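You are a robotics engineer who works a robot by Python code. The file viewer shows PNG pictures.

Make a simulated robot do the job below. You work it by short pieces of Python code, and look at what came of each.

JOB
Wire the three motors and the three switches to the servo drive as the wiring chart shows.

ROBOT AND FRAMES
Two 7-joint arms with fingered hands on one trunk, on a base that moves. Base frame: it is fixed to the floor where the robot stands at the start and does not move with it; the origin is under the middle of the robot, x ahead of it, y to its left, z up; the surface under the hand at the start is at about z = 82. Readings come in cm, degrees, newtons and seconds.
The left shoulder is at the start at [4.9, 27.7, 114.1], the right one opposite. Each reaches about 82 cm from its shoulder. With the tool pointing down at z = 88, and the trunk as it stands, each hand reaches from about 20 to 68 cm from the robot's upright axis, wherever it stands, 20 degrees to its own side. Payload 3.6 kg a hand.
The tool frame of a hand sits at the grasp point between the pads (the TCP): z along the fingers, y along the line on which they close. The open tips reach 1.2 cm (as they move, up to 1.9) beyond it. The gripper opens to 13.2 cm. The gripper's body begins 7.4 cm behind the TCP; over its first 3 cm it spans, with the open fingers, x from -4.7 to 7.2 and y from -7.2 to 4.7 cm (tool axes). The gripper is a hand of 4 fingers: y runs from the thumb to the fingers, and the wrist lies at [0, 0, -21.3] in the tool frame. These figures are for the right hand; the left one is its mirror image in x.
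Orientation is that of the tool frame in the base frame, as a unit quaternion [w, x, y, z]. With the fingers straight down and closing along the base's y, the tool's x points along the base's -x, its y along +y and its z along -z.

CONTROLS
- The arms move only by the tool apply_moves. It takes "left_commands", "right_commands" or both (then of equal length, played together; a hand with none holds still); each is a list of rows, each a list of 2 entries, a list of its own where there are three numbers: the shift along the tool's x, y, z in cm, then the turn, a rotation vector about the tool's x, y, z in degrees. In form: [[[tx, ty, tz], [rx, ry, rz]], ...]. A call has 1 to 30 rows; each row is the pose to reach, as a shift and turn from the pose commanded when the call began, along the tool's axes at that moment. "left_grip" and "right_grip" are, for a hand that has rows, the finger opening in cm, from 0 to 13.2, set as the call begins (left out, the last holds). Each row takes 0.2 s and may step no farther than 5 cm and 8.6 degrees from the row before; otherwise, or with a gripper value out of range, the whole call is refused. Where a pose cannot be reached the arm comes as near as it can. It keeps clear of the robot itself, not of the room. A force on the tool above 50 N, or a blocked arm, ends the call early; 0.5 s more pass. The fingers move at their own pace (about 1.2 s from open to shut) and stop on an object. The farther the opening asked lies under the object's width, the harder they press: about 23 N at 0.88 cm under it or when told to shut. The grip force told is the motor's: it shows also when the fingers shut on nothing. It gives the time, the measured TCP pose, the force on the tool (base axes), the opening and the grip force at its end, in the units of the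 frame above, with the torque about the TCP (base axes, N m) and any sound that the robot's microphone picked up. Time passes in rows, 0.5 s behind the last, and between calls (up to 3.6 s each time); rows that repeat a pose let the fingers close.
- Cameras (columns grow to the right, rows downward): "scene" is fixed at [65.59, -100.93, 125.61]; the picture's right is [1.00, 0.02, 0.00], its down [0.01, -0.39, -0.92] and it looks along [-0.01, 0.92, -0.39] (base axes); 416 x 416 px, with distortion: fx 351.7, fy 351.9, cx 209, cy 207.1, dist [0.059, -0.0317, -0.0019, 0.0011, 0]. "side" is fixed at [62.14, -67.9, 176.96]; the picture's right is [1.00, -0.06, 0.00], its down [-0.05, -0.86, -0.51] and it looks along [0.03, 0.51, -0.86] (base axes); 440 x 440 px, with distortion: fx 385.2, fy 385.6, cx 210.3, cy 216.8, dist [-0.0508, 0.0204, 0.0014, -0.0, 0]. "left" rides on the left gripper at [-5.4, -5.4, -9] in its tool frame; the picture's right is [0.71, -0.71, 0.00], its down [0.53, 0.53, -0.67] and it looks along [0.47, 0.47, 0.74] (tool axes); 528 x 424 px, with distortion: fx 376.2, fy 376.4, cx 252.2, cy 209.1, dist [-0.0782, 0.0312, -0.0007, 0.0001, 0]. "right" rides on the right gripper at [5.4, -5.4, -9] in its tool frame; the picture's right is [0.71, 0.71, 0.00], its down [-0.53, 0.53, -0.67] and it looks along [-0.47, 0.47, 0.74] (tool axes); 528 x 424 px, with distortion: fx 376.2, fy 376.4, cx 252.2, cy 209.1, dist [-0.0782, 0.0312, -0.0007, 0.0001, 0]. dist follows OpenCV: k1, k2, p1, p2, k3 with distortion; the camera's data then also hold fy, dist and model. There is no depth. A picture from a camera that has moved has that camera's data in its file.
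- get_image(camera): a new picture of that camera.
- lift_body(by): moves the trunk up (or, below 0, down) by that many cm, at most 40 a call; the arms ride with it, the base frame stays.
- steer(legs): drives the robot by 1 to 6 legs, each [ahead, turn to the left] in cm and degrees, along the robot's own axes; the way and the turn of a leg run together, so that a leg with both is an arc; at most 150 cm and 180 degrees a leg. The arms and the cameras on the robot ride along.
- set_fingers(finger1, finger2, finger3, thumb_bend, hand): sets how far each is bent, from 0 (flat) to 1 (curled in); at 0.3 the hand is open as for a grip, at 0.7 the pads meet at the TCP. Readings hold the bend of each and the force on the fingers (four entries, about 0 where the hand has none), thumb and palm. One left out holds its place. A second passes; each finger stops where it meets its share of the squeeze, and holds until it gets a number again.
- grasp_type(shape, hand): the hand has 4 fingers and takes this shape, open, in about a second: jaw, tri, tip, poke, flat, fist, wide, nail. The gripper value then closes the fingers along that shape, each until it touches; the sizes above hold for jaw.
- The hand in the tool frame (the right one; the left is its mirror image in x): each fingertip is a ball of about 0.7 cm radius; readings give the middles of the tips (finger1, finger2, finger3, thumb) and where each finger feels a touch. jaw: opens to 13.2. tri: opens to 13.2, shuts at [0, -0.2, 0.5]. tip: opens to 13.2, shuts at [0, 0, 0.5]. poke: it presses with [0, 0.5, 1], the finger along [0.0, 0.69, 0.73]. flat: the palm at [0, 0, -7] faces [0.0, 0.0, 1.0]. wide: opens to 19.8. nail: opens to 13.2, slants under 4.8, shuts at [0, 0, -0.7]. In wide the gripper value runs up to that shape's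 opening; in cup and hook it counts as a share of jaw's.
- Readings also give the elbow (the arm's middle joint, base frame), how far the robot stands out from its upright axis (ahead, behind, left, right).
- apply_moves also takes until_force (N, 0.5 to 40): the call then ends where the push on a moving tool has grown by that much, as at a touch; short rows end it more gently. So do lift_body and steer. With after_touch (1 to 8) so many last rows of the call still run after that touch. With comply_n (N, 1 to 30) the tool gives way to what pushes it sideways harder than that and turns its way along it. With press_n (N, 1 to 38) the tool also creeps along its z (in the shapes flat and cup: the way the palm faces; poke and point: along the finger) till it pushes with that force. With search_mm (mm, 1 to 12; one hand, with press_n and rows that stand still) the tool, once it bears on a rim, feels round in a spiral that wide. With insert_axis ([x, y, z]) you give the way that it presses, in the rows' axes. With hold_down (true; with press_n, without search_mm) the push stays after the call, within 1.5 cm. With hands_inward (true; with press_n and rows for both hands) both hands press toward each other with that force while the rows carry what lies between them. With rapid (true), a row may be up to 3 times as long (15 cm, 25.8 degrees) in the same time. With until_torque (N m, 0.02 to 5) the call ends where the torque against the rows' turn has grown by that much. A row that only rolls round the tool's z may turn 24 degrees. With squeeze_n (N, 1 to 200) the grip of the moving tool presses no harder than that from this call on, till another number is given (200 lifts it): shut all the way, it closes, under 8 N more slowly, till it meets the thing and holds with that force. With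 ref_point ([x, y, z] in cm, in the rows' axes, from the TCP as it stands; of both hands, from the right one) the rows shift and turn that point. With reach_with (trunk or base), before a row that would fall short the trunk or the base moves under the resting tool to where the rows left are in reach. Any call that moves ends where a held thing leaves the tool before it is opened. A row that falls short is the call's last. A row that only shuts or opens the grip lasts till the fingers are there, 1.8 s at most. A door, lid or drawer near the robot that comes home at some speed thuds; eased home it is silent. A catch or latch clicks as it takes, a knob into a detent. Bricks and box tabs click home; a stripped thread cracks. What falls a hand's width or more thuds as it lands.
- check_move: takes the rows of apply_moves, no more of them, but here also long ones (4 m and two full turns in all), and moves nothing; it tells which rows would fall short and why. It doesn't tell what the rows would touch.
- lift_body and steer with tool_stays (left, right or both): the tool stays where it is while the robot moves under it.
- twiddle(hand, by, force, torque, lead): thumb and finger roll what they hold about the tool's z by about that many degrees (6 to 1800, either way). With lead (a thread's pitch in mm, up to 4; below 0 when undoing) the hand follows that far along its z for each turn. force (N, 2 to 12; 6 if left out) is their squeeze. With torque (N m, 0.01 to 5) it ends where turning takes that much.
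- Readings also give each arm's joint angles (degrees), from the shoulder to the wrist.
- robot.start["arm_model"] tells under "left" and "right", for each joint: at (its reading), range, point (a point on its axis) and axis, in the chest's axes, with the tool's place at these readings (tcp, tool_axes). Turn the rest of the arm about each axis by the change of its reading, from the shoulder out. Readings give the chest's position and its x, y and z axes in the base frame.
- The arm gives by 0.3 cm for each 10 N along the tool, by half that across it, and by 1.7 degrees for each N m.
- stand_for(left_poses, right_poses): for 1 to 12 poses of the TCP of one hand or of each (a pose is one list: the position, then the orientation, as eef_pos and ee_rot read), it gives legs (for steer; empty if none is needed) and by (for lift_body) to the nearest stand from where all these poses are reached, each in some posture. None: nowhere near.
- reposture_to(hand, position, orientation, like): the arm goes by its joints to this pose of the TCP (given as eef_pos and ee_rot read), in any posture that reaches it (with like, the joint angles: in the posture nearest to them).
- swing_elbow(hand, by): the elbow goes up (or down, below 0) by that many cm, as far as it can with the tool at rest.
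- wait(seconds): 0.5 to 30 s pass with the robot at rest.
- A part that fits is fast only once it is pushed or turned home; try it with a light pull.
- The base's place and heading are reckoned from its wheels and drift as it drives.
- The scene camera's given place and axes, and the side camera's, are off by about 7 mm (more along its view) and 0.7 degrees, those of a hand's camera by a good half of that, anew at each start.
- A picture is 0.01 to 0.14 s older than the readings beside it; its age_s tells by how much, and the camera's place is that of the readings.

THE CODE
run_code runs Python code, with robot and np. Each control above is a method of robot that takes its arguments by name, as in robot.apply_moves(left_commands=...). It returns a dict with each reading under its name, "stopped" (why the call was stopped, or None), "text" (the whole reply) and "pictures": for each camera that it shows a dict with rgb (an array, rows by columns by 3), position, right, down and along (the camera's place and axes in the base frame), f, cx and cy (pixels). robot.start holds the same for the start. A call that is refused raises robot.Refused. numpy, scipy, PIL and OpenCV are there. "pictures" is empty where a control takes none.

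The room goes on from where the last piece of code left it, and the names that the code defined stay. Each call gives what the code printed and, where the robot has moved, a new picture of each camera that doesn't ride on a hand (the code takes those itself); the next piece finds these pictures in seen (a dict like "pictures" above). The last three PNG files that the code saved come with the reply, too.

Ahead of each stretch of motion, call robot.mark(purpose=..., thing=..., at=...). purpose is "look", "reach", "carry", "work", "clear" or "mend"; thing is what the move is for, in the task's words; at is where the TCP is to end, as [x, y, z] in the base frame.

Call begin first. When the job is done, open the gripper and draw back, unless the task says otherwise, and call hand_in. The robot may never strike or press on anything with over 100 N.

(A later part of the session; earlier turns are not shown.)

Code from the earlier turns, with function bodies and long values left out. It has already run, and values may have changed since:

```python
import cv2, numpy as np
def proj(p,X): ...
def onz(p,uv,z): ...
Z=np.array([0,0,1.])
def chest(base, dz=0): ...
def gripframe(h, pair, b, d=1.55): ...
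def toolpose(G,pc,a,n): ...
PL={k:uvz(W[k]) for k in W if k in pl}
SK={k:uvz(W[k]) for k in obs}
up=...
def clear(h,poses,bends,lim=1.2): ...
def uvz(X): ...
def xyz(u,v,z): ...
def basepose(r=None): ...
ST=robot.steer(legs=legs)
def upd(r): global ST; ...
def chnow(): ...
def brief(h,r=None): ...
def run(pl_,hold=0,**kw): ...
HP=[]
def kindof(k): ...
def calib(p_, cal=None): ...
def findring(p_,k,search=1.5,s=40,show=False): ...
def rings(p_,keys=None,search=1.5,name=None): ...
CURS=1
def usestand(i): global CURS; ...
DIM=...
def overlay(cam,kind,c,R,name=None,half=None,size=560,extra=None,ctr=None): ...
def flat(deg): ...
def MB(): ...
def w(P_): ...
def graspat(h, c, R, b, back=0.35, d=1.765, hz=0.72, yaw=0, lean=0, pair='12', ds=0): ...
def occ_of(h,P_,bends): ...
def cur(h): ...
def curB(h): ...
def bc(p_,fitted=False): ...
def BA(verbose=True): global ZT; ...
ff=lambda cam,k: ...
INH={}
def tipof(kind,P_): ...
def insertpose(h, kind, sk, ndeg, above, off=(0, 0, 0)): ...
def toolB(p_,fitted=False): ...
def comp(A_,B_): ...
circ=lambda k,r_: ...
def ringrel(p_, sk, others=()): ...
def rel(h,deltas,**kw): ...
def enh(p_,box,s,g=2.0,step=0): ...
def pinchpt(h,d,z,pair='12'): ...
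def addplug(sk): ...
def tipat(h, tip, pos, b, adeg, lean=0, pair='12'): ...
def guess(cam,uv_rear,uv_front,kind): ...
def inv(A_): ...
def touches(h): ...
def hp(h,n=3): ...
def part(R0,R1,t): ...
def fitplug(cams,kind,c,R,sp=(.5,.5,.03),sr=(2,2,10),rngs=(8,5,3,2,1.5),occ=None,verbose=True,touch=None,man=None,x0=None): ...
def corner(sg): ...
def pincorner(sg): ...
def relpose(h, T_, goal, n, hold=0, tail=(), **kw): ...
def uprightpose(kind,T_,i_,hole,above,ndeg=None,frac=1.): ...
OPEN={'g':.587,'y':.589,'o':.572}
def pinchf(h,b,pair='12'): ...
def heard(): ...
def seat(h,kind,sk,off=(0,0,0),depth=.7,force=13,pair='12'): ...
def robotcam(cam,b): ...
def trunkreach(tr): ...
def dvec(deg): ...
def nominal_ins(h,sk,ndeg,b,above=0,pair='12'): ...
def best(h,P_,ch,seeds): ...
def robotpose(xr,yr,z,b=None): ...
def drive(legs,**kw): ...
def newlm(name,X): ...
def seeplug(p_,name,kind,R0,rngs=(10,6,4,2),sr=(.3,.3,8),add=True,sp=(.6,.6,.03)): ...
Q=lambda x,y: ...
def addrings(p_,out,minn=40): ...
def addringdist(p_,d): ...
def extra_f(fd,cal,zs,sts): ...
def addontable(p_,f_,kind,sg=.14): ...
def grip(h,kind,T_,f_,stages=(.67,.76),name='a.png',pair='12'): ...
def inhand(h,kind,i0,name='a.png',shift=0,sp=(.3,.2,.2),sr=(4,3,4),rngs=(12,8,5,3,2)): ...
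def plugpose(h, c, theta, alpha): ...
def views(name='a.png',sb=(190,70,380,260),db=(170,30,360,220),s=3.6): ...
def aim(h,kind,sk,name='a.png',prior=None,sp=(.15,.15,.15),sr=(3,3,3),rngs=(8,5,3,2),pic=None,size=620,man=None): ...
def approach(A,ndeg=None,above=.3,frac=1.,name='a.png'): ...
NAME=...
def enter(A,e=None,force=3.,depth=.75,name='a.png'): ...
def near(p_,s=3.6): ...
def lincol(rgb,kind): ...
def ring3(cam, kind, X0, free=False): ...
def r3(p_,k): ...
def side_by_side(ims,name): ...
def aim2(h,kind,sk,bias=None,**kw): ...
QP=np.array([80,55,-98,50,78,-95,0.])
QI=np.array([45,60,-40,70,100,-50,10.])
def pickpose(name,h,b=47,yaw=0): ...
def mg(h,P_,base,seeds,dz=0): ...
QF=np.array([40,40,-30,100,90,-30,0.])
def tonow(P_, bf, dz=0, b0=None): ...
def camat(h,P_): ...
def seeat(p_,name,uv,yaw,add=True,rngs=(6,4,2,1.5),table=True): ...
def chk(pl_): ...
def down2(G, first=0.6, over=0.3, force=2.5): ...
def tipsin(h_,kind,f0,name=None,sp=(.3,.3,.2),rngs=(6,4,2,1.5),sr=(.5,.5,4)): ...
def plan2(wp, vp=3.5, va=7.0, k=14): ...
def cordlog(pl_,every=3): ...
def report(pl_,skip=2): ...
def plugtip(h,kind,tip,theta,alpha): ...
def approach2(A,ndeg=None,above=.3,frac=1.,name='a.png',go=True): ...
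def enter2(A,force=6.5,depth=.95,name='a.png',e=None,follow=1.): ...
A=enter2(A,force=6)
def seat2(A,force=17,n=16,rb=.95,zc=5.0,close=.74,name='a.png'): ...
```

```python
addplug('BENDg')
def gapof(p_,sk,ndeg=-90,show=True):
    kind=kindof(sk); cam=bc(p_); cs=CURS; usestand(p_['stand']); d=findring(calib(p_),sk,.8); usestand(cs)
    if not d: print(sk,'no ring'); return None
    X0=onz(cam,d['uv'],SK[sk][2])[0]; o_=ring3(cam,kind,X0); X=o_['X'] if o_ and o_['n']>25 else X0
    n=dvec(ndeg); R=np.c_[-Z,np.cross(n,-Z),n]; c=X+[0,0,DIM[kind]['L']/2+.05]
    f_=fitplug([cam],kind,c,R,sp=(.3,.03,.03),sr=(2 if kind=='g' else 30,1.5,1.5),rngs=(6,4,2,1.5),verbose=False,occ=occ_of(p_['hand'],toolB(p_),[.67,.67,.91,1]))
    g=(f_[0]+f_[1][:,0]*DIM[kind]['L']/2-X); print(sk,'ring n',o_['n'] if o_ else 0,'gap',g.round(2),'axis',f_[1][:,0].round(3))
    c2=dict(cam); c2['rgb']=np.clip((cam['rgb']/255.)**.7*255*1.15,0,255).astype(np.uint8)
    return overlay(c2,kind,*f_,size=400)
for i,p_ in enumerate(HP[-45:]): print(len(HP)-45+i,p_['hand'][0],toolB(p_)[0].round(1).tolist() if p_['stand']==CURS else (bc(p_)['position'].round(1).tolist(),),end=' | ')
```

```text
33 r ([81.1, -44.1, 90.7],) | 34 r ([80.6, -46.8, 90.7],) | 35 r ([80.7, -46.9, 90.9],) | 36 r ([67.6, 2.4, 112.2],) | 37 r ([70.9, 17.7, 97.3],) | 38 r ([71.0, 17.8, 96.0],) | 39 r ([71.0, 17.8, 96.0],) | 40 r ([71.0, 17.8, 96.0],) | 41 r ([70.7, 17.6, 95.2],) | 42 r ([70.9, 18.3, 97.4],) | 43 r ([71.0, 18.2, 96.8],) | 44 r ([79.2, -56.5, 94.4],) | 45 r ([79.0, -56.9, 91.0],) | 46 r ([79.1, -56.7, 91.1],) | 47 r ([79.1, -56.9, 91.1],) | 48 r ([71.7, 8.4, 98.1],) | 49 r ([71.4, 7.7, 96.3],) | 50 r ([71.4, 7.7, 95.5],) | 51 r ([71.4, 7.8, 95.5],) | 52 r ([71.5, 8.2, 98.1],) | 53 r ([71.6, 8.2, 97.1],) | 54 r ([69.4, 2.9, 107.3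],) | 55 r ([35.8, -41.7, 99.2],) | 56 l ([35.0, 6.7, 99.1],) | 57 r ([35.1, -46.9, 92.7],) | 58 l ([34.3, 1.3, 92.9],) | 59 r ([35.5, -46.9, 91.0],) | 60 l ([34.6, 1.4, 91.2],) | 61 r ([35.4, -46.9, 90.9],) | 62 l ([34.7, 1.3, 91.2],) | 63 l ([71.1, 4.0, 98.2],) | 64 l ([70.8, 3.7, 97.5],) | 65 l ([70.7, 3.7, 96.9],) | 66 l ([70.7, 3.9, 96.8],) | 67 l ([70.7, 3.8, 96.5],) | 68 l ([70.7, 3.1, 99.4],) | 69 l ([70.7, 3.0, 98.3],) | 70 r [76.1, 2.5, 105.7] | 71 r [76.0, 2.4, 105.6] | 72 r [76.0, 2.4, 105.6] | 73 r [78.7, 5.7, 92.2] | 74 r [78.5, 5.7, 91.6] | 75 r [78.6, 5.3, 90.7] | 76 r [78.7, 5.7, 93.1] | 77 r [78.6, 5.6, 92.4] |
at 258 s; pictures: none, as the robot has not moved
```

```python
ims=[gapof(HP[43],'RINGg'),gapof(HP[53],'LIFTg'),gapof(HP[77],'BENDg')]
side_by_side(ims,'a.png')
ims=[gapof(HP[69],'A1g',90),gapof(HP[73],'LIFTg'),gapof(HP[53],'RINGg')]
side_by_side([i for i in ims if i is not None],'b.png')
enh(HP[77],(0,0,528,424),1.4,g=1.6).save('c.png')
```

```text
RINGg ring n 0 gap [ 0.05 -0.05  0.03] axis [-0.002 -0.003 -1.   ]
LIFTg ring n 36 gap [ 0.01 -0.01  0.2 ] axis [ 0.012 -0.013 -1.   ]
BENDg ring n 17 gap [ 0.04 -0.04  0.09] axis [ 0.016 -0.017 -1.   ]
A1g ring n 20 gap [0.04 0.04 0.18] axis [ 0.003  0.009 -1.   ]
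LIFTg ring n 43 gap [-0.   -0.01  0.23] axis [-0.001 -0.005 -1.   ]
RINGg no ring
at 258 s; pictures: a.png, b.png, c.png
```

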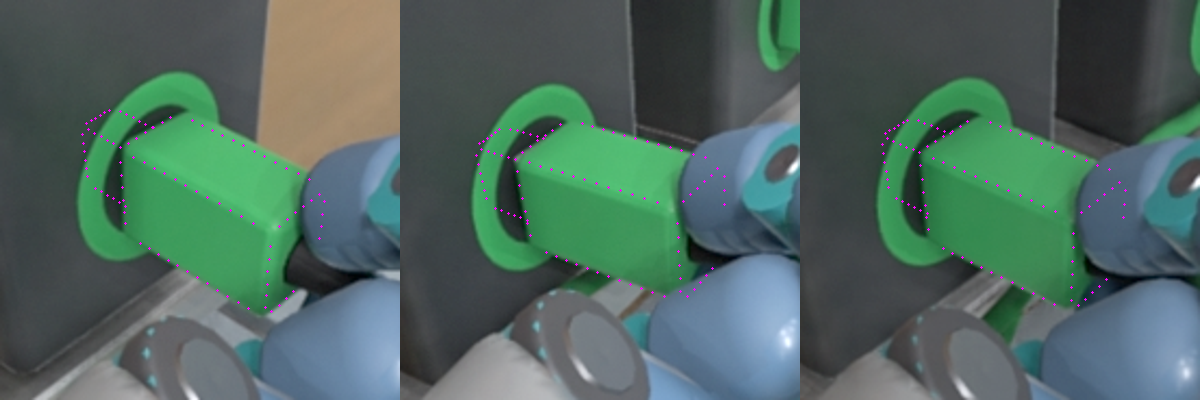

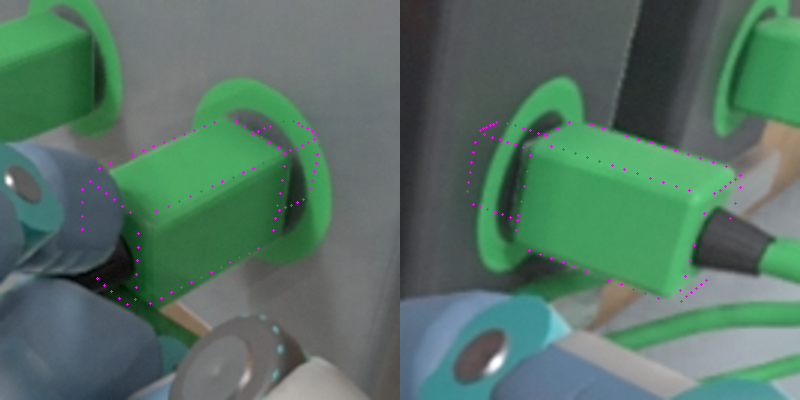

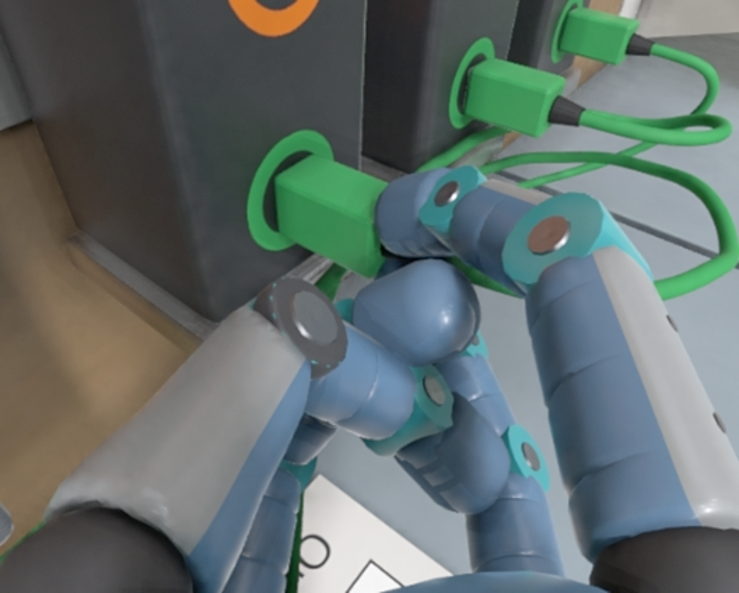

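```python
h='right'; T0=curB(h)
cam=bc(HP[73]); d=findring(calib(HP[73]),'LIFTg',.8); o_=ring3(cam,'g',uvz(d['X'])); print((o_['X']-SK['LIFTg']).round(2),(uvz(d['X'])-SK['LIFTg']).round(2))
holeL=SK['LIFTg']+[.02,-.25,.15]
Pp=tipat(h,pinchpt(h,.95,.7),holeL+[0,0,4.1],42,0); 
def shoulderpose(h,hole,ndeg,b,z): 
    _,R=toolpose(gripframe(h,'12',b),[0,0,0],-Z,dvec(ndeg)); return np.array(hole)+[0,0,z]-R@pinchpt(h,.95,.7),R
Pp=shoulderpose(h,holeL,-130,42,4.1); print(Pp[1][:,2].round(2))
nb=dvec(-130)
W=[(T0[0]+[-.6,-3.0,1.4],T0[1]),(T0[0]+[-5.5,-2.5,3.2],part(T0[1],Pp[1],.4)),(Pp[0]+nb*5+[-1.5,0,1.8],Pp[1]),(Pp[0]+nb*2.2+[0,0,.6],Pp[1])]
pl=plan2({h:W},vp=2.2,va=7); report(pl); print(clear(h,[w(Pp),w(up(Pp,-.4))],[.67,.67,.91,1],1.5))
```

```text
[ 0.09 -0.34  0.09] [ 0.16 -0.17  0.  ]
[ 0.43  0.51 -0.74]
right rows 13 end q [ 71.  28. -70.  69.  47. -51.  91.] err 0.00 margin 46 elbow min z 113 end [ 62. -25. 113.]
   clear {('f3', 'cordA1g'): -0.62, ('palm', 'cordA1g'): -0.05}
{('f1tip', 'cordLIFTg'): -0.24, ('f2tip', 'cordLIFTg'): 0.02, ('f1', 'cordLIFTg'): 0.18, ('f1tip', 'plugLIFTg'): 0.3, ('f2tip', 'plugLIFTg'): 0.3, ('f2', 'cordLIFTg'): 0.45, ('f1', 'plugLIFTg'): 1.01, ('f2', 'plugLIFTg'): 1.03, ('f3', 'cordLIFTg'): 1.11, ('f3tip', 'cordLIFTg'): 1.15, ('palm', 'cordBENDg'): 1.38, ('th', 'cordLIFTg'): 1.46}
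at 258 s; pictures: none, as the robot has not moved
```

```python
W[0]=(T0[0]+[-.8,-2.5,1.7],T0[1]); W[1]=(T0[0]+[-5.5,-1.8,3.4],part(T0[1],Pp[1],.4))
robot.mark(purpose='clear',thing='green plug in BEND motor',at=list(map(float,xyz(*W[1][0]))))
pinchf(h,.578)
robot.mark(purpose='reach',thing='green plug in LIFT motor, to press it fully home',at=list(map(float,xyz(*Pp[0]))))
pl=plan2({h:W},vp=2.2,va=7); run(pl,hold=1); brief(h)
p1=hp(h); im=gapof(p1,'LIFTg'); o=rings(p1,['LIFTg','LIFTo'])
side_by_side([enh(p1,(0,0,528,424),1.4,g=1.6),im],'a.png')
```

```text
t 262.4 stopped: None | tcp [76.57 13.82 93.55] F [-0.1 -0.9 -0.2] mean None T [0.01, 0.0, 0.0] q [ 78.  30. -84.  71.  52. -44. 100.] 
   bend [0.57, 0.57, 0.92, 1.0] ff [0.0, 0.1, 0.0, 0.0, 0.1, 0.0] tips [[2.78, 0.02, 0.48], [0.02, 2.83, 0.5], [1.48, -0.02, -2.66], [0.05, 2.59, -3.97]]
   >> right joints allow a turn about the tool's z of: [130.0, -330.0]
LIFTg ring n 27 gap [ 0.01 -0.05  0.17] axis [ 0.003 -0.024 -1.   ]
LIFTo [ 0.23 -0.32] n 46 r 1.28 w 0.49 rms 0.012
at 262 s; pictures: scene, side, a.png
```

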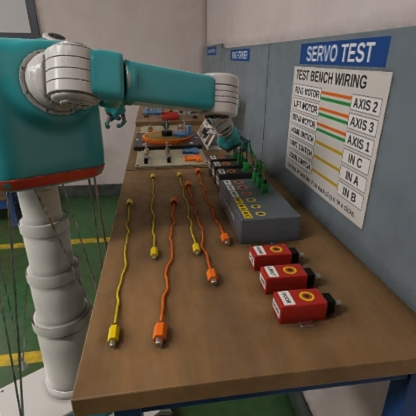

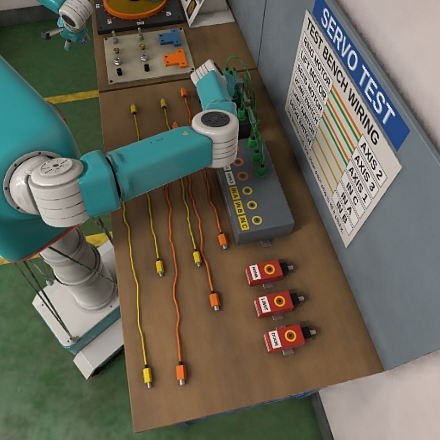

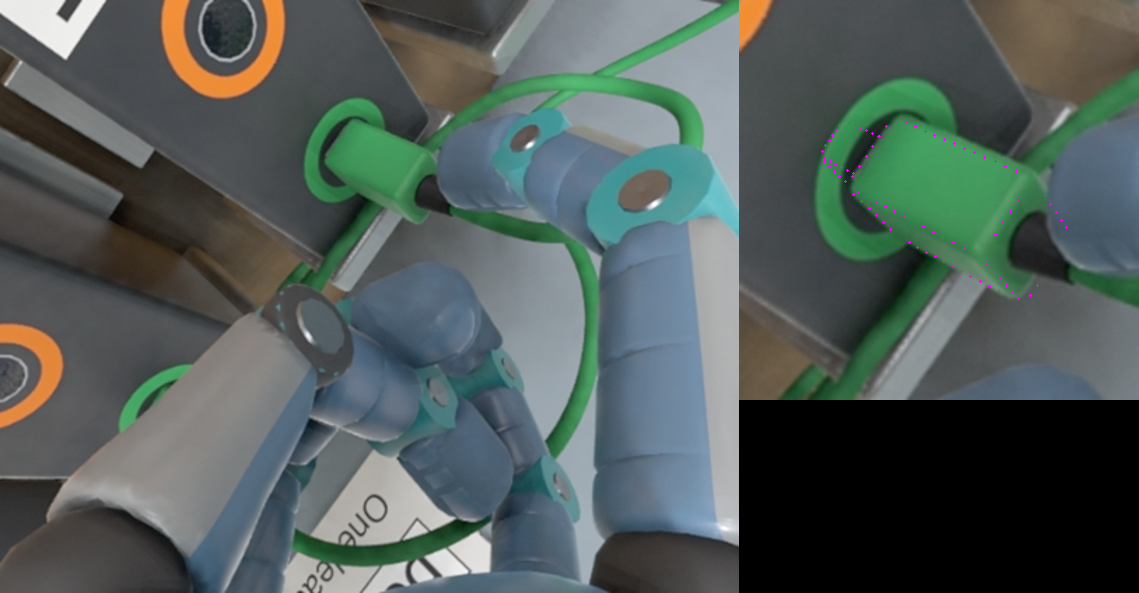

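```python
oo=r3(p1,'LIFTo'); og=r3(p1,'LIFTg')
holeL=SK['LIFTg']+((oo['X']-SK['LIFTo'])+(og['X']-SK['LIFTg']))/2; T1=toolB(p1)
dl=holeL+[0,0,4.05]-(T1[0]+T1[1]@pinchpt(h,.95,.7)); print(dl)
robot.mark(purpose='work',thing='green plug in LIFT motor, pressed fully home',at=list(map(float,xyz(*(T1[0]+dl-[0,0,.3])))))
rel(h,[dl*.25,dl*.6,dl*.9,dl],until_force=4); print(ST['stopped'])
pinchf(h,.74); print('  closed',ST[h+'_fingertips'][:2],ST[h+'_finger forces'][:4],ST[h+'_mean force'],heard())
pa=hp(h,2); near(pa).save('a.png')
```

```text
right LIFTo [ 0.17 -0.34  0.1 ] n 57 grow 0.041 rms 0.012 sd 0.02 | plane [ 0.23 -0.32  0.  ]
right LIFTg [ 0.01 -0.38  0.22] n 27 grow -0.001 rms 0.007 sd 0.09 | plane [ 0.24 -0.34  0.  ]
[ 1.61323211  1.62295256 -0.7417035 ]
None
  closed [[1.14, 0.0, 0.49], [-0.01, 1.06, 0.42]] [3.7, 3.0, 0.0, 0.0] [-0.19, 0.02, 0.26] []
at 265 s; pictures: scene, side, a.png
```

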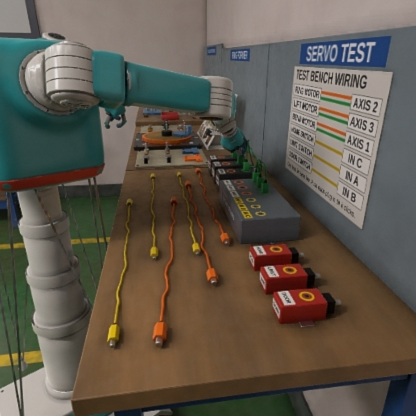

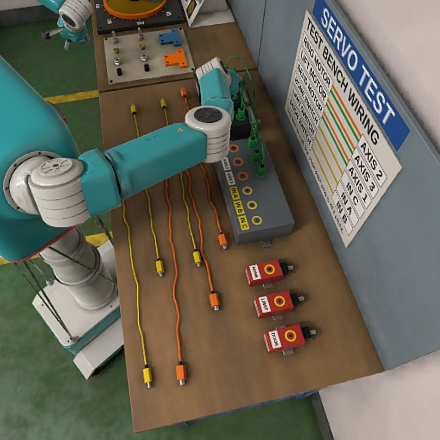

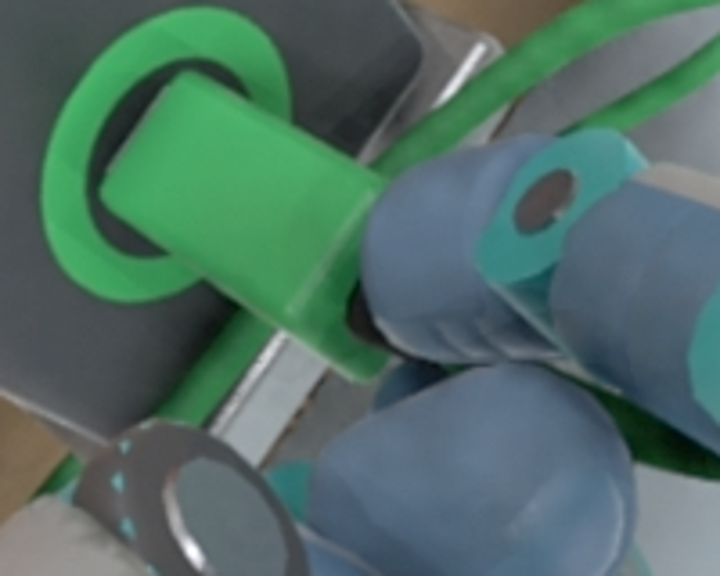

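```python
z0=curB(h)[0][2]
rel(h,[[0,0,-.15*i] for i in range(1,12)],until_force=17)
print((ST['stopped'] or '')[:20],ST[h+'_contact_force'],ST[h+'_finger forces'][:4],ST[h+'_fingertips'][:2],round(curB(h)[0][2]-z0,2),heard())
pb=hp(h,2); side_by_side([near(pa,2.8),near(pb,2.8)],'a.png'); gapof(pa,'LIFTg'); gapof(pb,'LIFTg')
```

```text
stopped in row 11 (r [-1.2, -1.0, 3.3] [5.3, 4.5, 0.0, 0.1] [[0.87, 0.1, 0.57], [-0.01, 1.06, 0.42]] -0.33 []
LIFTg ring n 0 gap [-0.01 -0.01  0.17] axis [-0.008  0.002 -1.   ]
LIFTg ring n 0 gap [-0.    0.    0.08] axis [-0.003  0.015 -1.   ]
at 268 s; pictures: scene, side, a.png
```

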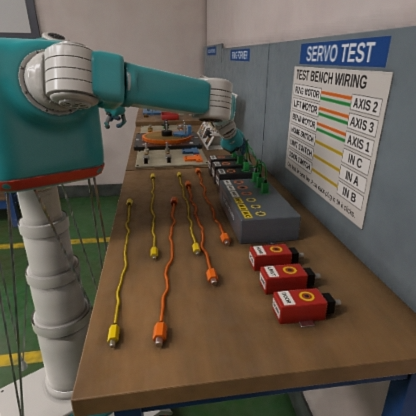

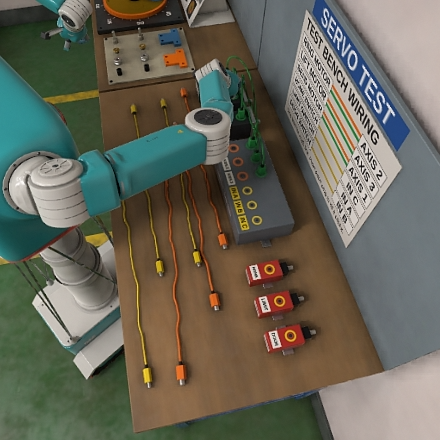

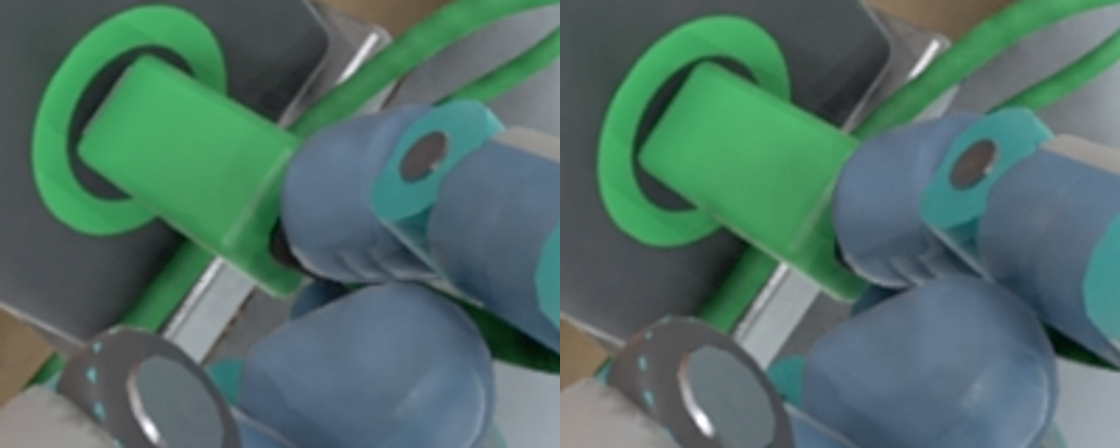

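```python
DZ=7.6; print(chest(basepose(),DZ)[0],chnow()[0])
for bf in ([15.3,-10.7,-4],[15.3,-11.3,3]):
    print(bf,'picks',[(nm,(lambda r_:(round(r_[0]),round(r_[3])) if r_ else None)(mg('left' if nm[2]=='L' else 'right',pickpose(nm,'left' if nm[2]=='L' else 'right',yaw={'O3L':-10,'O3R':15}.get(nm,0)),bf,[QP],DZ))) for nm in ['O3L','O3R','O2L','O2R','O1L','O1R','Y3L','Y3R','Y2L','Y2R','Y1L','Y1R']])
    for h_,sks,nds in [('left',['RINGo','LIFTo','BENDo','INA','INB','INC'],[120,135,150,165,180]),('right',['A1o','A2o','A3o','HOME','LIMIT','DOOR'],[-120,-135,-150,-165,-180])]:
        for sk in sks:
            print('  ',h_,sk,[(nd,(lambda r_:(round(r_[0]),round(r_[3])) if r_ else None)(mg(h_,nominal_ins(h_,sk,nd,52),bf,[QI,QF],DZ))) for nd in nds])
for nm,h_,ys in (('O3L','left',(0,-5,-10,-15)),('O3R','right',(0,5,10,15,20))):
    for y in ys:
        P_=pickpose(nm,h_,yaw=y); print(nm,y,{k:v for k,v in clear(h_,[w(P_)],[.572,.572,.91,1],1.3).items() if k[1]!='table'})
```

```text
[ 18.34780329 -10.03608703 119.94      ] [ 18.04 -10.25 120.47]
[15.3, -10.7, -4] picks [('O3L', (27, 45)), ('O3R', (21, 52)), ('O2L', (20, 46)), ('O2R', (21, 46)), ('O1L', (19, 50)), ('O1R', (24, 38)), ('Y3L', (20, 41)), ('Y3R', (21, 47)), ('Y2L', (18, 33)), ('Y2R', (22, 40)), ('Y1L', (23, 42)), ('Y1R', (14, 31))]
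   left RINGo [(120, (52, 53)), (135, (60, 48)), (150, (48, 44)), (165, (40, 41)), (180, (36, 39))]
   left LIFTo [(120, (62, 49)), (135, (49, 45)), (150, (40, 41)), (165, (35, 39)), (180, (33, 38))]
   left BENDo [(120, (55, 47)), (135, (45, 43)), (150, (38, 40)), (165, (35, 39)), (180, (35, 39))]
   left INA [(120, (45, 51)), (135, (41, 49)), (150, (34, 49)), (165, (27, 50)), (180, (18, 53))]
   left INB [(120, (38, 53)), (135, (33, 52)), (150, (27, 52)), (165, (19, 54)), (180, (9, 57))]
   left INC [(120, (29, 56)), (135, (25, 55)), (150, (18, 55)), (165, (10, 57)), (180, None)]
   right A1o [(-120, (40, 53)), (-135, (38, 51)), (-150, (32, 50)), (-165, (25, 51)), (-180, (17, 53))]
   right A2o [(-120, (48, 51)), (-135, (46, 49)), (-150, (40, 48)), (-165, (33, 48)), (-180, (25, 50))]
   right A3o [(-120, (54, 50)), (-135, (54, 47)), (-150, (48, 46)), (-165, (41, 46)), (-180, (32, 48))]
   right HOME [(-120, (54, 55)), (-135, (67, 51)), (-150, (56, 47)), (-165, (49, 44)), (-180, (45, 43))]
   right LIMIT [(-120, (38, 58)), (-135, (61, 54)), (-150, (66, 50)), (-165, (56, 47)), (-180, (50, 45))]
   right DOOR [(-120, None), (-135, (37, 59)), (-150, (60, 54)), (-165, (68, 51)), (-180, (59, 48))]
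[15.3, -11.3, 3] picks [('O3L', (28, 48)), ('O3R', (21, 49)), ('O2L', (20, 49)), ('O2R', (21, 43)), ('O1L', (18, 52)), ('O1R', (24, 36)), ('Y3L', (21, 44)), ('Y3R', (21, 45)), ('Y2L', (19, 36)), ('Y2R', (22, 37)), ('Y1L', (21, 44)), ('Y1R', (9, 29))]
   left RINGo [(120, (48, 55)), (135, (65, 51)), (150, (56, 47)), (165, (48, 44)), (180, (43, 42))]
   left LIFTo [(120, (59, 52)), (135, (58, 48)), (150, (48, 44)), (165, (42, 42)), (180, (40, 41))]
   left BENDo [(120, (65, 50)), (135, (53, 46)), (150, (46, 43)), (165, (42, 42)), (180, (43, 42))]
   left INA [(120, (36, 54)), (135, (34, 52)), (150, (28, 52)), (165, (20, 53)), (180, (11, 55))]
   left INB [(120, (28, 56)), (135, (25, 54)), (150, (19, 54)), (165, (12, 56)), (180, (2, 59))]
   left INC [(120, (18, 58)), (135, (17, 57)), (150, (11, 57)), (165, None), (180, None)]
   right A1o [(-120, (49, 50)), (-135, (45, 48)), (-150, (39, 48)), (-165, (31, 49)), (-180, (23, 51))]
   right A2o [(-120, (57, 48)), (-135, (53, 46)), (-150, (47, 45)), (-165, (39, 46)), (-180, (29, 48))]
   right A3o [(-120, (57, 47)), (-135, (49, 45)), (-150, (45, 43)), (-165, (45, 43)), (-180, (33, 45))]
   right HOME [(-120, (58, 52)), (-135, (58, 48)), (-150, (48, 44)), (-165, (41, 41)), (-180, (38, 40))]
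   right LIMIT [(-120, (47, 56)), (-135, (63, 51)), (-150, (57, 47)), (-165, (48, 44)), (-180, (42, 42))]
   right DOOR [(-120, (10, 60)), (-135, (52, 56)), (-150, (64, 52)), (-165, (60, 48)), (-180, (51, 45))]
O3L 0 {('f2', 'RING'): -0.31, ('palm', 'RING'): 0.27, ('palm', 'LIFT'): 1.23, ('f3', 'RING'): 1.25}
O3L -5 {('f2', 'RING'): 0.06, ('palm', 'RING'): 0.61}
O3L -10 {('f2', 'RING'): 0.46, ('palm', 'RING'): 1.06}
O3L -15 {('f2', 'RING'): 0.88}
O3R 0 {('f2', 'drive'): -0.8, ('palm', 'drive'): 0.09, ('f3', 'drive'): 0.78, ('f2tip', 'drive'): 0.86, ('thtip', 'drive'): 1.2}
O3R 5 {('f2', 'drive'): -0.43, ('palm', 'drive'): 0.28, ('f3', 'drive'): 0.85, ('f2tip', 'drive'): 0.89}
O3R 10 {('f2', 'drive'): -0.03, ('palm', 'drive'): 0.6, ('f2tip', 'drive'): 0.94, ('f3', 'drive'): 0.94}
O3R 15 {('f2', 'drive'): 0.39, ('f2tip', 'drive'): 1.0, ('palm', 'drive'): 1.02, ('f3', 'drive'): 1.04}
O3R 20 {('f2', 'drive'): 0.79, ('f2tip', 'drive'): 1.08, ('f3', 'drive'): 1.12}
at 268 s; pictures: none, as the robot has not moved
```

```python
OO=[.572,.572,.91,1]
def opick(c,R,h_,yaw=0,lean=0,b=45,hz=.9,back=.4,kind='o'): 
    s=1 if h_=='right' else -1
    return graspat(h_,c,R,b,back=back,yaw=s*yaw,lean=s*lean,hz=hz,d={'o':2.0,'y':1.8}[kind])
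for nm,h_,dg in (('O3L','left',90),('O3R','right',-90)):
    for y,l in ((6,6),(10,6),(14,6)):
        P_=opick(PL[nm],flat(dg),h_,y,l); print(nm,y,l,clear(h_,[w(P_)],OO,1.0))
b0=basepose(); bf=np.array([15.3,-10.7,-5.])
GR=opick(PL['O3R'],flat(-90),'right',13,6); GL=opick(PL['O3L'],flat(90),'left',8,6)
PR=tonow((GR[0]+[-2.5,0,11],GR[1]),bf); PLf=tonow((GL[0]+[-2.5,0,11],GL[1]),bf); print(PR[0],PLf[0],curB('left')[0])
T0=curB('right'); nb=dvec(-130); TL=curB('left')
WR=[(T0[0]+nb*3.2+[0,0,1.5],T0[1]),(T0[0]+nb*8+[-2,0,5.5],part(T0[1],PR[1],.15)),(np.array([66,3,100.]),part(T0[1],PR[1],.6)),PR]
WL=[(TL[0]+(PLf[0]-TL[0])*t,part(TL[1],PLf[1],t)) for t in (.05,.25,.6,1)]
pl=plan2({'right':WR,'left':WL},va=8); report(pl); ok=chk(pl)
```

```text
O3L 6 6 {('f1tip', 'table'): -0.09, ('f1', 'table'): 0.04, ('f2', 'RING'): 0.33, ('f2tip', 'table'): 0.36, ('f2', 'table'): 0.57}
O3L 10 6 {('f1tip', 'table'): -0.09, ('f1', 'table'): 0.04, ('f2tip', 'table'): 0.36, ('f2', 'table'): 0.57, ('f2', 'RING'): 0.64}
O3L 14 6 {('f1tip', 'table'): -0.09, ('f1', 'table'): 0.04, ('f2tip', 'table'): 0.36, ('f2', 'table'): 0.57, ('f2', 'RING'): 0.96}
O3R 6 6 {('f2', 'drive'): -0.16, ('f1tip', 'table'): -0.09, ('f1', 'table'): 0.04, ('f2tip', 'table'): 0.36, ('f2', 'table'): 0.57, ('f2tip', 'drive'): 0.88}
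O3R 10 6 {('f1tip', 'table'): -0.09, ('f1', 'table'): 0.04, ('f2', 'drive'): 0.15, ('f2tip', 'table'): 0.36, ('f2', 'table'): 0.57, ('f2tip', 'drive'): 0.91}
O3R 14 6 {('f1tip', 'table'): -0.09, ('f1', 'table'): 0.04, ('f2tip', 'table'): 0.36, ('f2', 'drive'): 0.47, ('f2', 'table'): 0.57, ('f2tip', 'drive'): 0.95}
[65.29513487 -3.54707704 95.78984539] [30.25755228 45.7596809  95.78984539] [ 30.83251241  41.62714178 101.55992296]
right rows 18 end q [ 101.   22. -110.   90.   81.  -94.   27.] err 0.00 margin 21 elbow min z 116 end [ 59. -18. 127.]
   clear {}
left rows 18 end q [  89.   66. -110.  114.   64.  -94.   25.] err 0.00 margin 11 elbow min z 127 end [ 15.  42. 127.]
   clear {}
every row is in reach
at 268 s; pictures: scene, side
```

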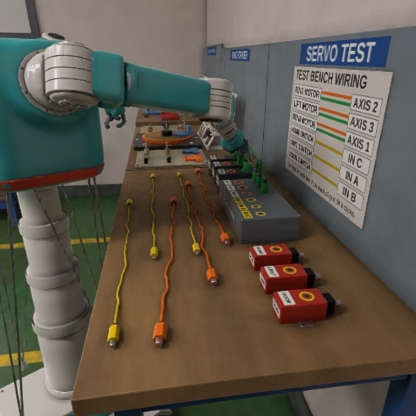

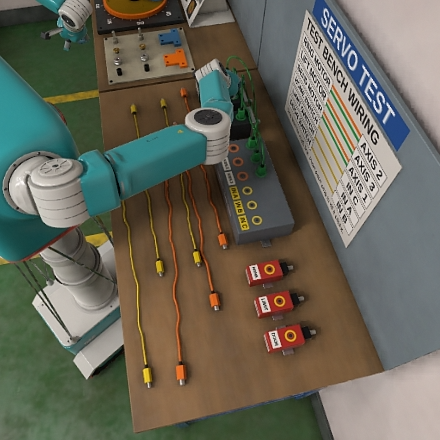

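```python
robot.mark(purpose='clear',thing='green plug in LIFT motor',at=list(map(float,xyz(*WR[1][0]))))
pinchf('right',.572)
robot.mark(purpose='reach',thing='both plugs of the rear orange lead',at=list(map(float,xyz(*GR[0]))))
pl=plan2({'right':WR,'left':WL},va=8); run(pl); print(ST['stopped'])
pM=hp('right',2)
if not ST['stopped']:
    drive([[-1.3,float(bf[2]-basepose()[2])]])
    pR=hp('right'); pL=hp('left')
    side_by_side([enh(pL,(0,0,528,424),1.2,g=1.6),enh(pR,(0,0,528,424),1.2,g=1.6)],'a.png')
    for nm,p_ in [('O3R',pR),('O2R',pR),('O3L',pL)]: print(nm,proj(bc(p_),PL[nm])[0].round(0))
```

```text
None
base [ 14.7 -10.4  -5.5] None
O3R [432. 113.]
O2R [ 231. -116.]
O3L [ 84. 120.]
at 276 s; pictures: scene, side, a.png
```

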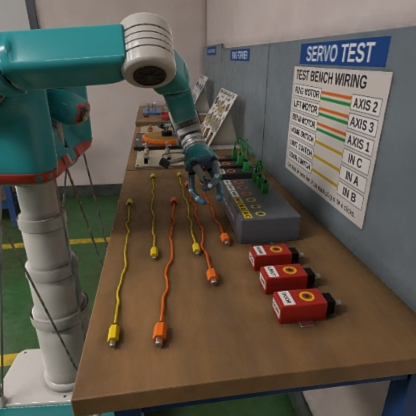

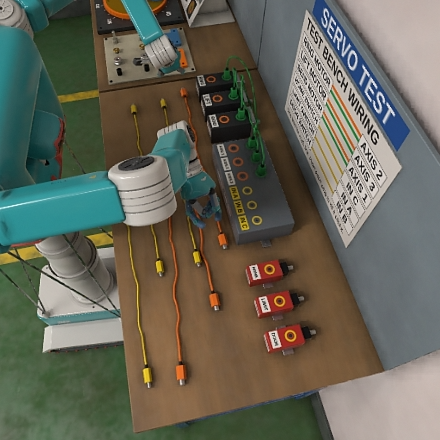

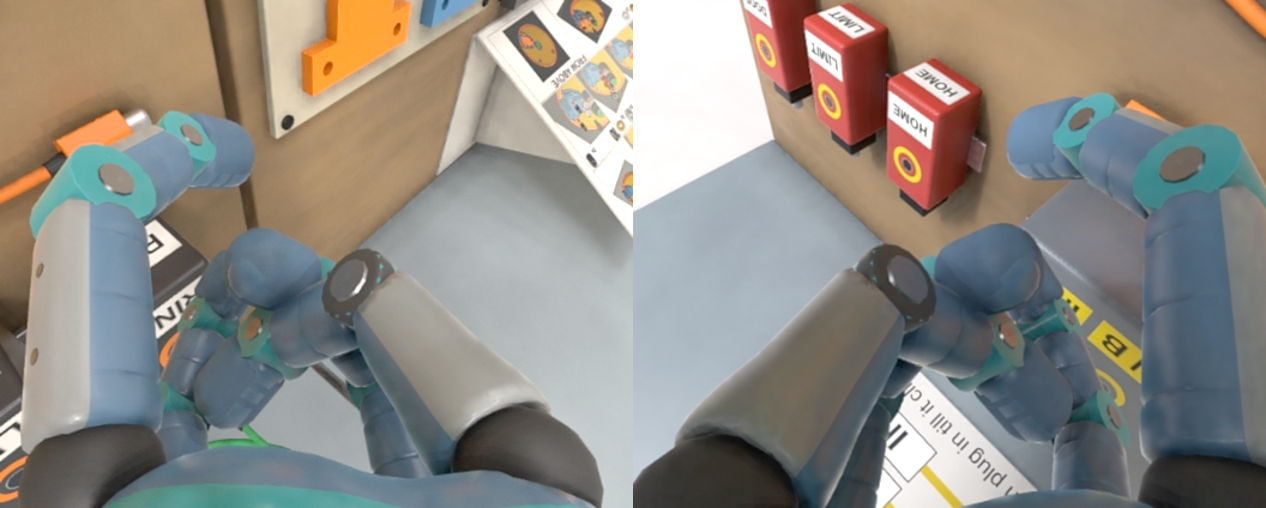

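```python
o=rings(pR,['HOME','LIMIT','DOOR']); addrings(pR,o)
fL=seeplug(pL,'O3L','o',flat(90),rngs=(8,5,3,2))
overlay(bc(pL),'o',*fL,size=400,name='a.png')
BA(2); print(basepose(),PL['O3L'],PL['O3R'])
o=rings(pR,['HOME','LIMIT','DOOR'])
```

```text
HOME [ 0.23 -0.13] n 72 r 1.11 w 0.43 rms 0.006
LIMIT [ 0.21 -0.15] n 46 r 1.10 w 0.43 rms 0.012
DOOR [ 0.16 -0.23] n 36 r 1.08 w 0.43 rms 0.025
  fit o d [-0.23  0.15 -0.   -0.04  0.01 -0.28] n [(37, 43)] rms 0.36
   O3L [63.95 28.2  83.  ] yaw 89.7
cost 41.4 calL [-0.19 -0.13 -0.27 -0.09  0.31 -0.1 ] +- [0.09 0.08 0.08 0.14 0.15 0.2 ] 
calR [-0.64  0.05  0.46 -0.16 -0.1  -0.3 ] +- [0.1  0.08 0.07 0.12 0.13 0.12] 
z [82.05 88.8  85.84] [0.07 0.07 0.11] stand [0.7  0.28 0.59]
[ 14.68467799 -10.18820257  -5.64393777] [64.08984164 28.33808128 82.96900543] [ 63.92051299 -30.83054264  82.96007529]
HOME [ 0.07 -0.03] n 72 r 1.11 w 0.43 rms 0.006
LIMIT [ 0.05 -0.04] n 46 r 1.10 w 0.43 rms 0.012
DOOR [-0.03 -0.12] n 36 r 1.08 w 0.43 rms 0.026
at 276 s; pictures: a.png
```

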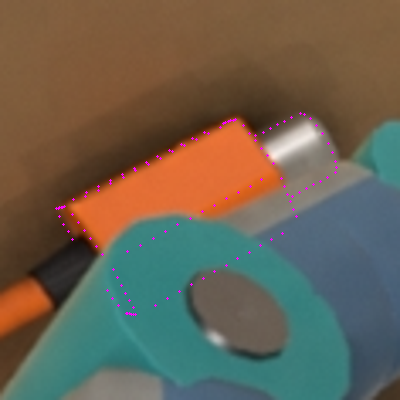

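```python
GR=opick(PL['O3R'],flat(-90),'right',15,6,back=.35); GL=opick(PL['O3L'],flat(90),'left',9,6,back=.35)
pl=plan2({'right':[(GR[0]+[-1,0,5],GR[1]),(GR[0]+[-.1,0,1.9],GR[1])],'left':[(GL[0]+[-1,0,5],GL[1]),(GL[0]+[-.1,0,1.9],GL[1])]},vp=2.2); report(pl,0)
run(pl,hold=1,until_force=6); print(ST['stopped'],ST['right_contact_force'],ST['left_contact_force'])
pR=hp('right'); pL=hp('left')
fR=seeplug(pR,'O3R','o',flat(-90),rngs=(8,5,3,2)); fL=seeplug(pL,'O3L','o',flat(90),rngs=(8,5,3,2))
side_by_side([overlay(bc(pL),'o',*fL,size=500),overlay(bc(pR),'o',*fR,size=500)],'a.png')
```

```text
right rows 7 end q [  88.   14. -111.   73.   69.  -89.   21.] err 0.00 margin 20 elbow min z 119 end [ 47. -38. 119.]
   clear {('f2', 'drive'): 0.62, ('f2tip', 'drive'): 1.01}
left rows 7 end q [  75.   56. -105.   97.   55.  -90.   23.] err 0.00 margin 17 elbow min z 120 end [ 48.  33. 120.]
   clear {('f2', 'RING'): 0.66}
None [-0.7, 0.0, 0.2] [-0.2, -0.5, -0.7]
  fit o d [-0.16 -0.02 -0.01  0.03  0.    0.16] n [(54, 66)] rms 0.47
   O3R [ 63.9  -30.67  82.98] yaw -89.8
  fit o d [ 0.06  0.01 -0.01  0.02  0.03 -1.16] n [(45, 58)] rms 0.38
   O3L [64.08 28.4  82.98] yaw 88.8
at 280 s; pictures: scene, side, a.png
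```

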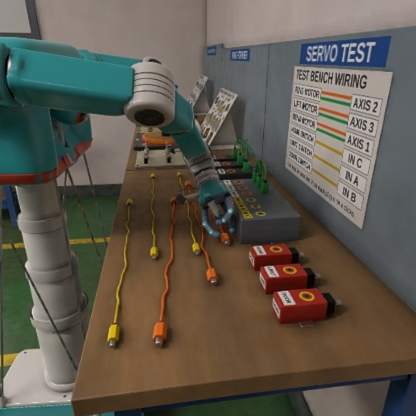

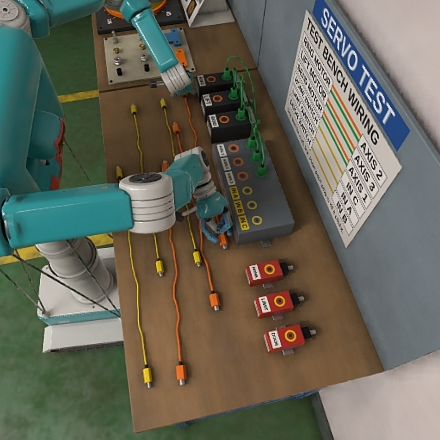

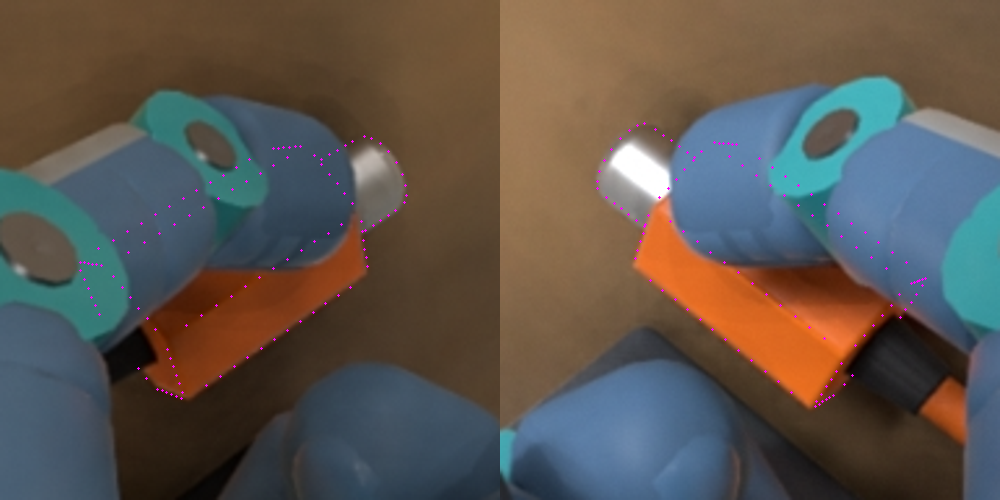

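```python
GR=opick(*fR,'right',15,6,back=.35,hz=.99); GL=opick(*fL,'left',9,6,back=.35,hz=.99)
down2({'right':GR,'left':GL},over=.2)
TR,fR2,i1=tipsin('right','o',fR); TL,fL2,i2=tipsin('left','o',fL); side_by_side([i2,i1],'a.png'); print(touches('right'),touches('left'))
```

```text
None
right left to go [-0.11  0.06  0.14] ff [1.5, 0.1, 0.1, 0.0] F [-1.1, -0.4, 2.0]
left left to go [0.06 0.27 0.17] ff [0.0, 0.0, 0.1, 0.0] F [-0.5, -0.8, 0.6]
  fit o d [ 0.08  0.12 -0.08  0.1  -0.16 -1.15] n [(64, 83)] rms 0.39
right tips in plug frame [[0.13, -1.78, -0.02], [-1.01, 1.84, 0.29]] plug [ 64.02 -30.75  82.91]
  fit o d [ 0.02 -0.17 -0.1   0.05  0.05  0.91] n [(73, 89)] rms 0.45
left tips in plug frame [[-0.35, 2.28, -0.12], [-1.06, -1.69, 0.32]] plug [64.26 28.41 82.89]
[[3.31, 0.4, 0.8], None, None, None] None
at 283 s; pictures: scene, side, a.png
```

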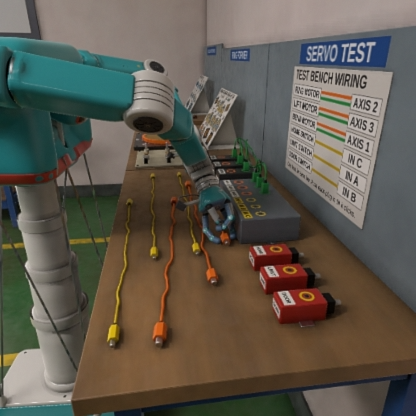

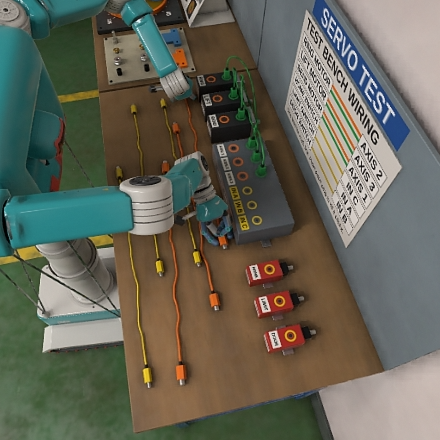

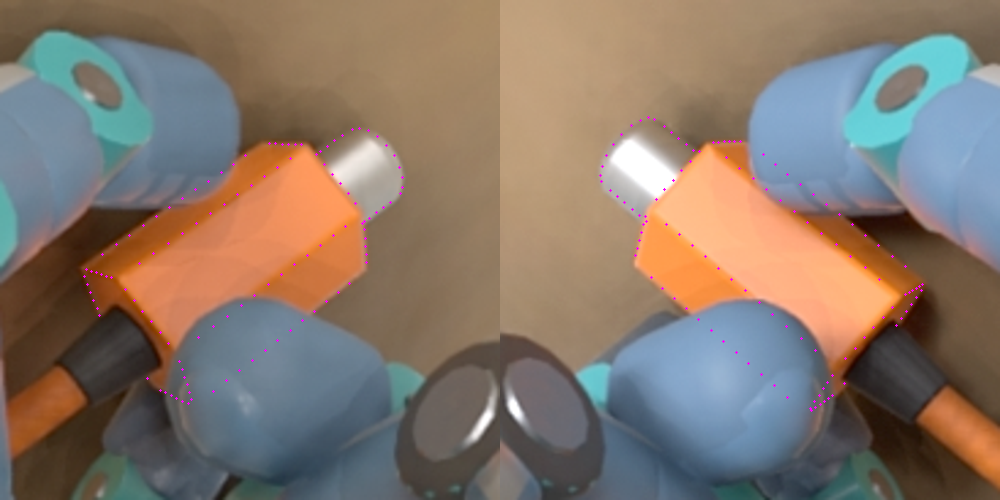

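```python
rel('left',[[.1,.08,-.05],[.2,.16,-.1],[.22,.18,-.18]],until_force=2.5); print(ST['stopped'],ST['left_finger forces'])
TL,fL2,i2=tipsin('left','o',fL2)
i1=grip('right','o',TR,fR2,stages=(.65,.74),name=None); i2=grip('left','o',TL,fL2,stages=(.65,.74),name=None); side_by_side([i2,i1],'a.png')
for h_ in INH: print(h_,INH[h_][0].round(2),INH[h_][1][:,0].round(3))
```

```text
None [0.5, 0.0, 0.0, 0.0, 0.0, 0.1]
  fit o d [ 0.05 -0.01  0.    0.06 -0.12  0.46] n [(76, 91)] rms 0.45
left tips in plug frame [[-0.18, 2.0, -0.15], [-0.93, -1.97, 0.31]] plug [64.27 28.46 82.89]
  0.65 [[2.3, 0.0, 0.85], [0.0, 1.67, 0.73]] [9.1, 6.7, 0.1, 0.1] [[2.08, 0.18, 0.97], [0.41, 1.69, 0.82], None, None]
  0.74 [[2.09, -0.05, 1.0], [-0.06, 1.86, 0.8]] [11.0, 8.3, 0.0, 0.0] [[1.95, 0.2, 1.09], [0.45, 1.63, 0.78], None, None]
  fit o d [ 0.16 -0.01  0.13  0.39  1.64  7.63] n [(55, 97)] rms 0.64
  touch in plug frame [[0.19, -1.02, -0.26], [-0.31, 0.96, 0.18]]
  0.65 [[-2.47, -0.06, 0.91], [-0.03, 1.51, 0.59]] [10.6, 6.5, 0.0, 0.0] [[-2.27, 0.34, 1.1], [-0.43, 1.39, 0.71], None, None]
  lopsided
  fit o d [-0.27  0.18  0.1  -8.05  0.13 -3.97] n [(71, 104)] rms 0.69
  touch in plug frame [[0.25, 1.09, -0.37], [0.15, -0.98, 0.23]]
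left [-1.36  0.98  0.72] [ 0.427 -0.587  0.688]
right [1.14 0.89 0.96] [-0.383 -0.595  0.706]
at 288 s; pictures: scene, side, a.png
```

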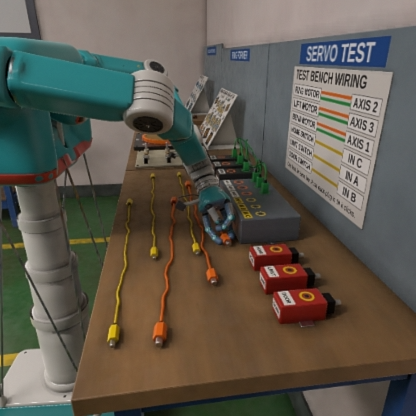

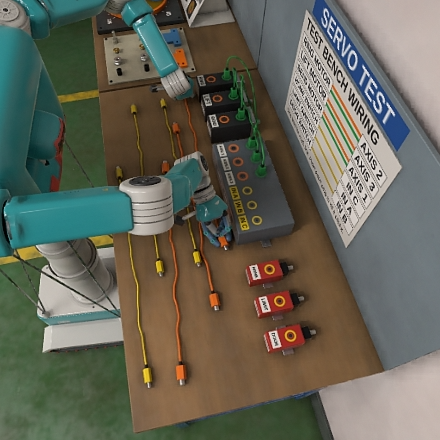

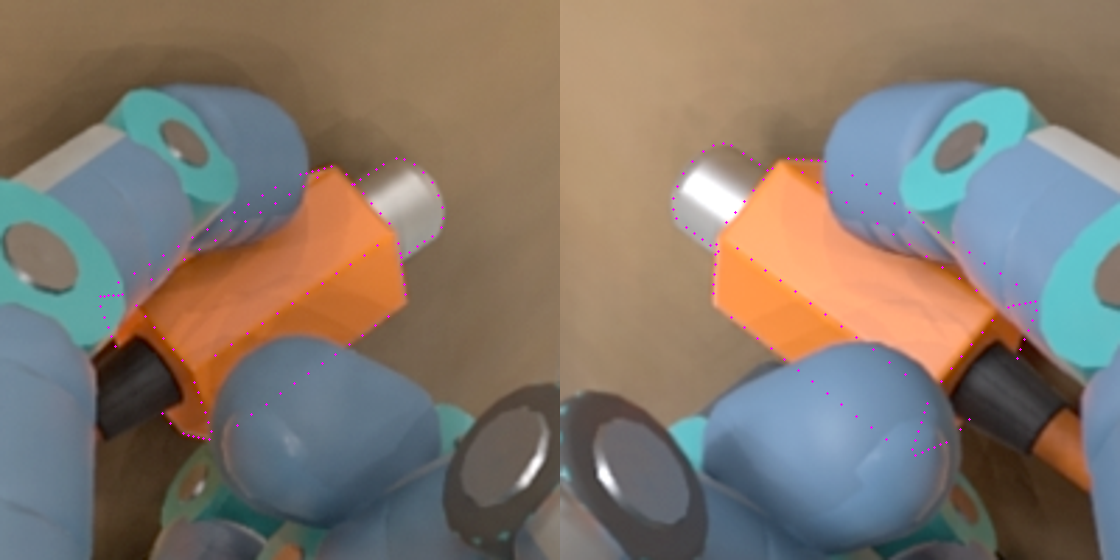

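```python
print(ST['left_mean force'],ST['right_mean force'])
def rel2(d,**kw):
    return upd(robot.apply_moves(**{h_+'_commands':[[[float(x) for x in cur(h_)[1].T@(MB()@np.array(x_,float))],[0,0,0]] for x_ in v] for h_,v in d.items()},**kw))
robot.mark(purpose='carry',thing='rear orange lead to RING motor and AXIS 2',at=list(map(float,xyz(*(SK['RINGo']+[0,0,3.5])))))
rel2({'left':[[0,0,.15],[0,0,.3]],'right':[[0,0,.15],[0,0,.3]]})
print(ST['left_fingertips'][:2],ST['left_finger forces'],ST['right_fingertips'][:2],ST['right_finger forces'])
pinchf('left',.74); print(ST['left_fingertips'][:2],ST['left_finger forces'])
i2=inhand('left','o',INH['left'],name=None,sr=(12,4,5),rngs=(10,6,4,3,2,1.5)); i1=inhand('right','o',INH['right'],name=None,sr=(12,4,5),rngs=(10,6,4,3,2,1.5)); side_by_side([i2,i1],'a.png')
for h_ in INH: print(h_,INH[h_][0].round(2),INH[h_][1][:,0].round(3))
```

```text
[0.19, -0.5, 1.13] [-0.3, 0.65, 2.24]
[[-2.12, 0.02, 0.76], [-0.06, 2.15, 0.69]] [1.6, 1.7, 0.1, 0.0, 0.0, 0.0] [[2.35, -0.03, 0.95], [-0.1, 1.85, 0.69]] [6.7, 6.8, 0.0, 0.0, 0.0, 0.0]
[[-2.05, -0.03, 0.96], [0.0, 1.89, 0.81]] [7.9, 7.9, 0.1, 0.0, 0.0, 0.1]
  fit o d [-0.06 -0.24 -0.07  6.85 -0.55 -3.13] n [(43, 93)] rms 0.57
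  touch in plug frame [[0.46, 1.03, 0.19], [0.2, -1.03, 0.27]]
  fit o d [-0.03 -0.09 -0.02  2.02 -1.09  1.29] n [(57, 99)] rms 0.37
  touch in plug frame [[0.08, -1.03, 0.01], [-0.13, 1.0, 0.23]]
left [-1.23  1.21  0.74] [ 0.472 -0.555  0.685]
right [1.22 0.85 0.93] [-0.41  -0.589  0.697]
at 293 s; pictures: scene, side, a.png
```

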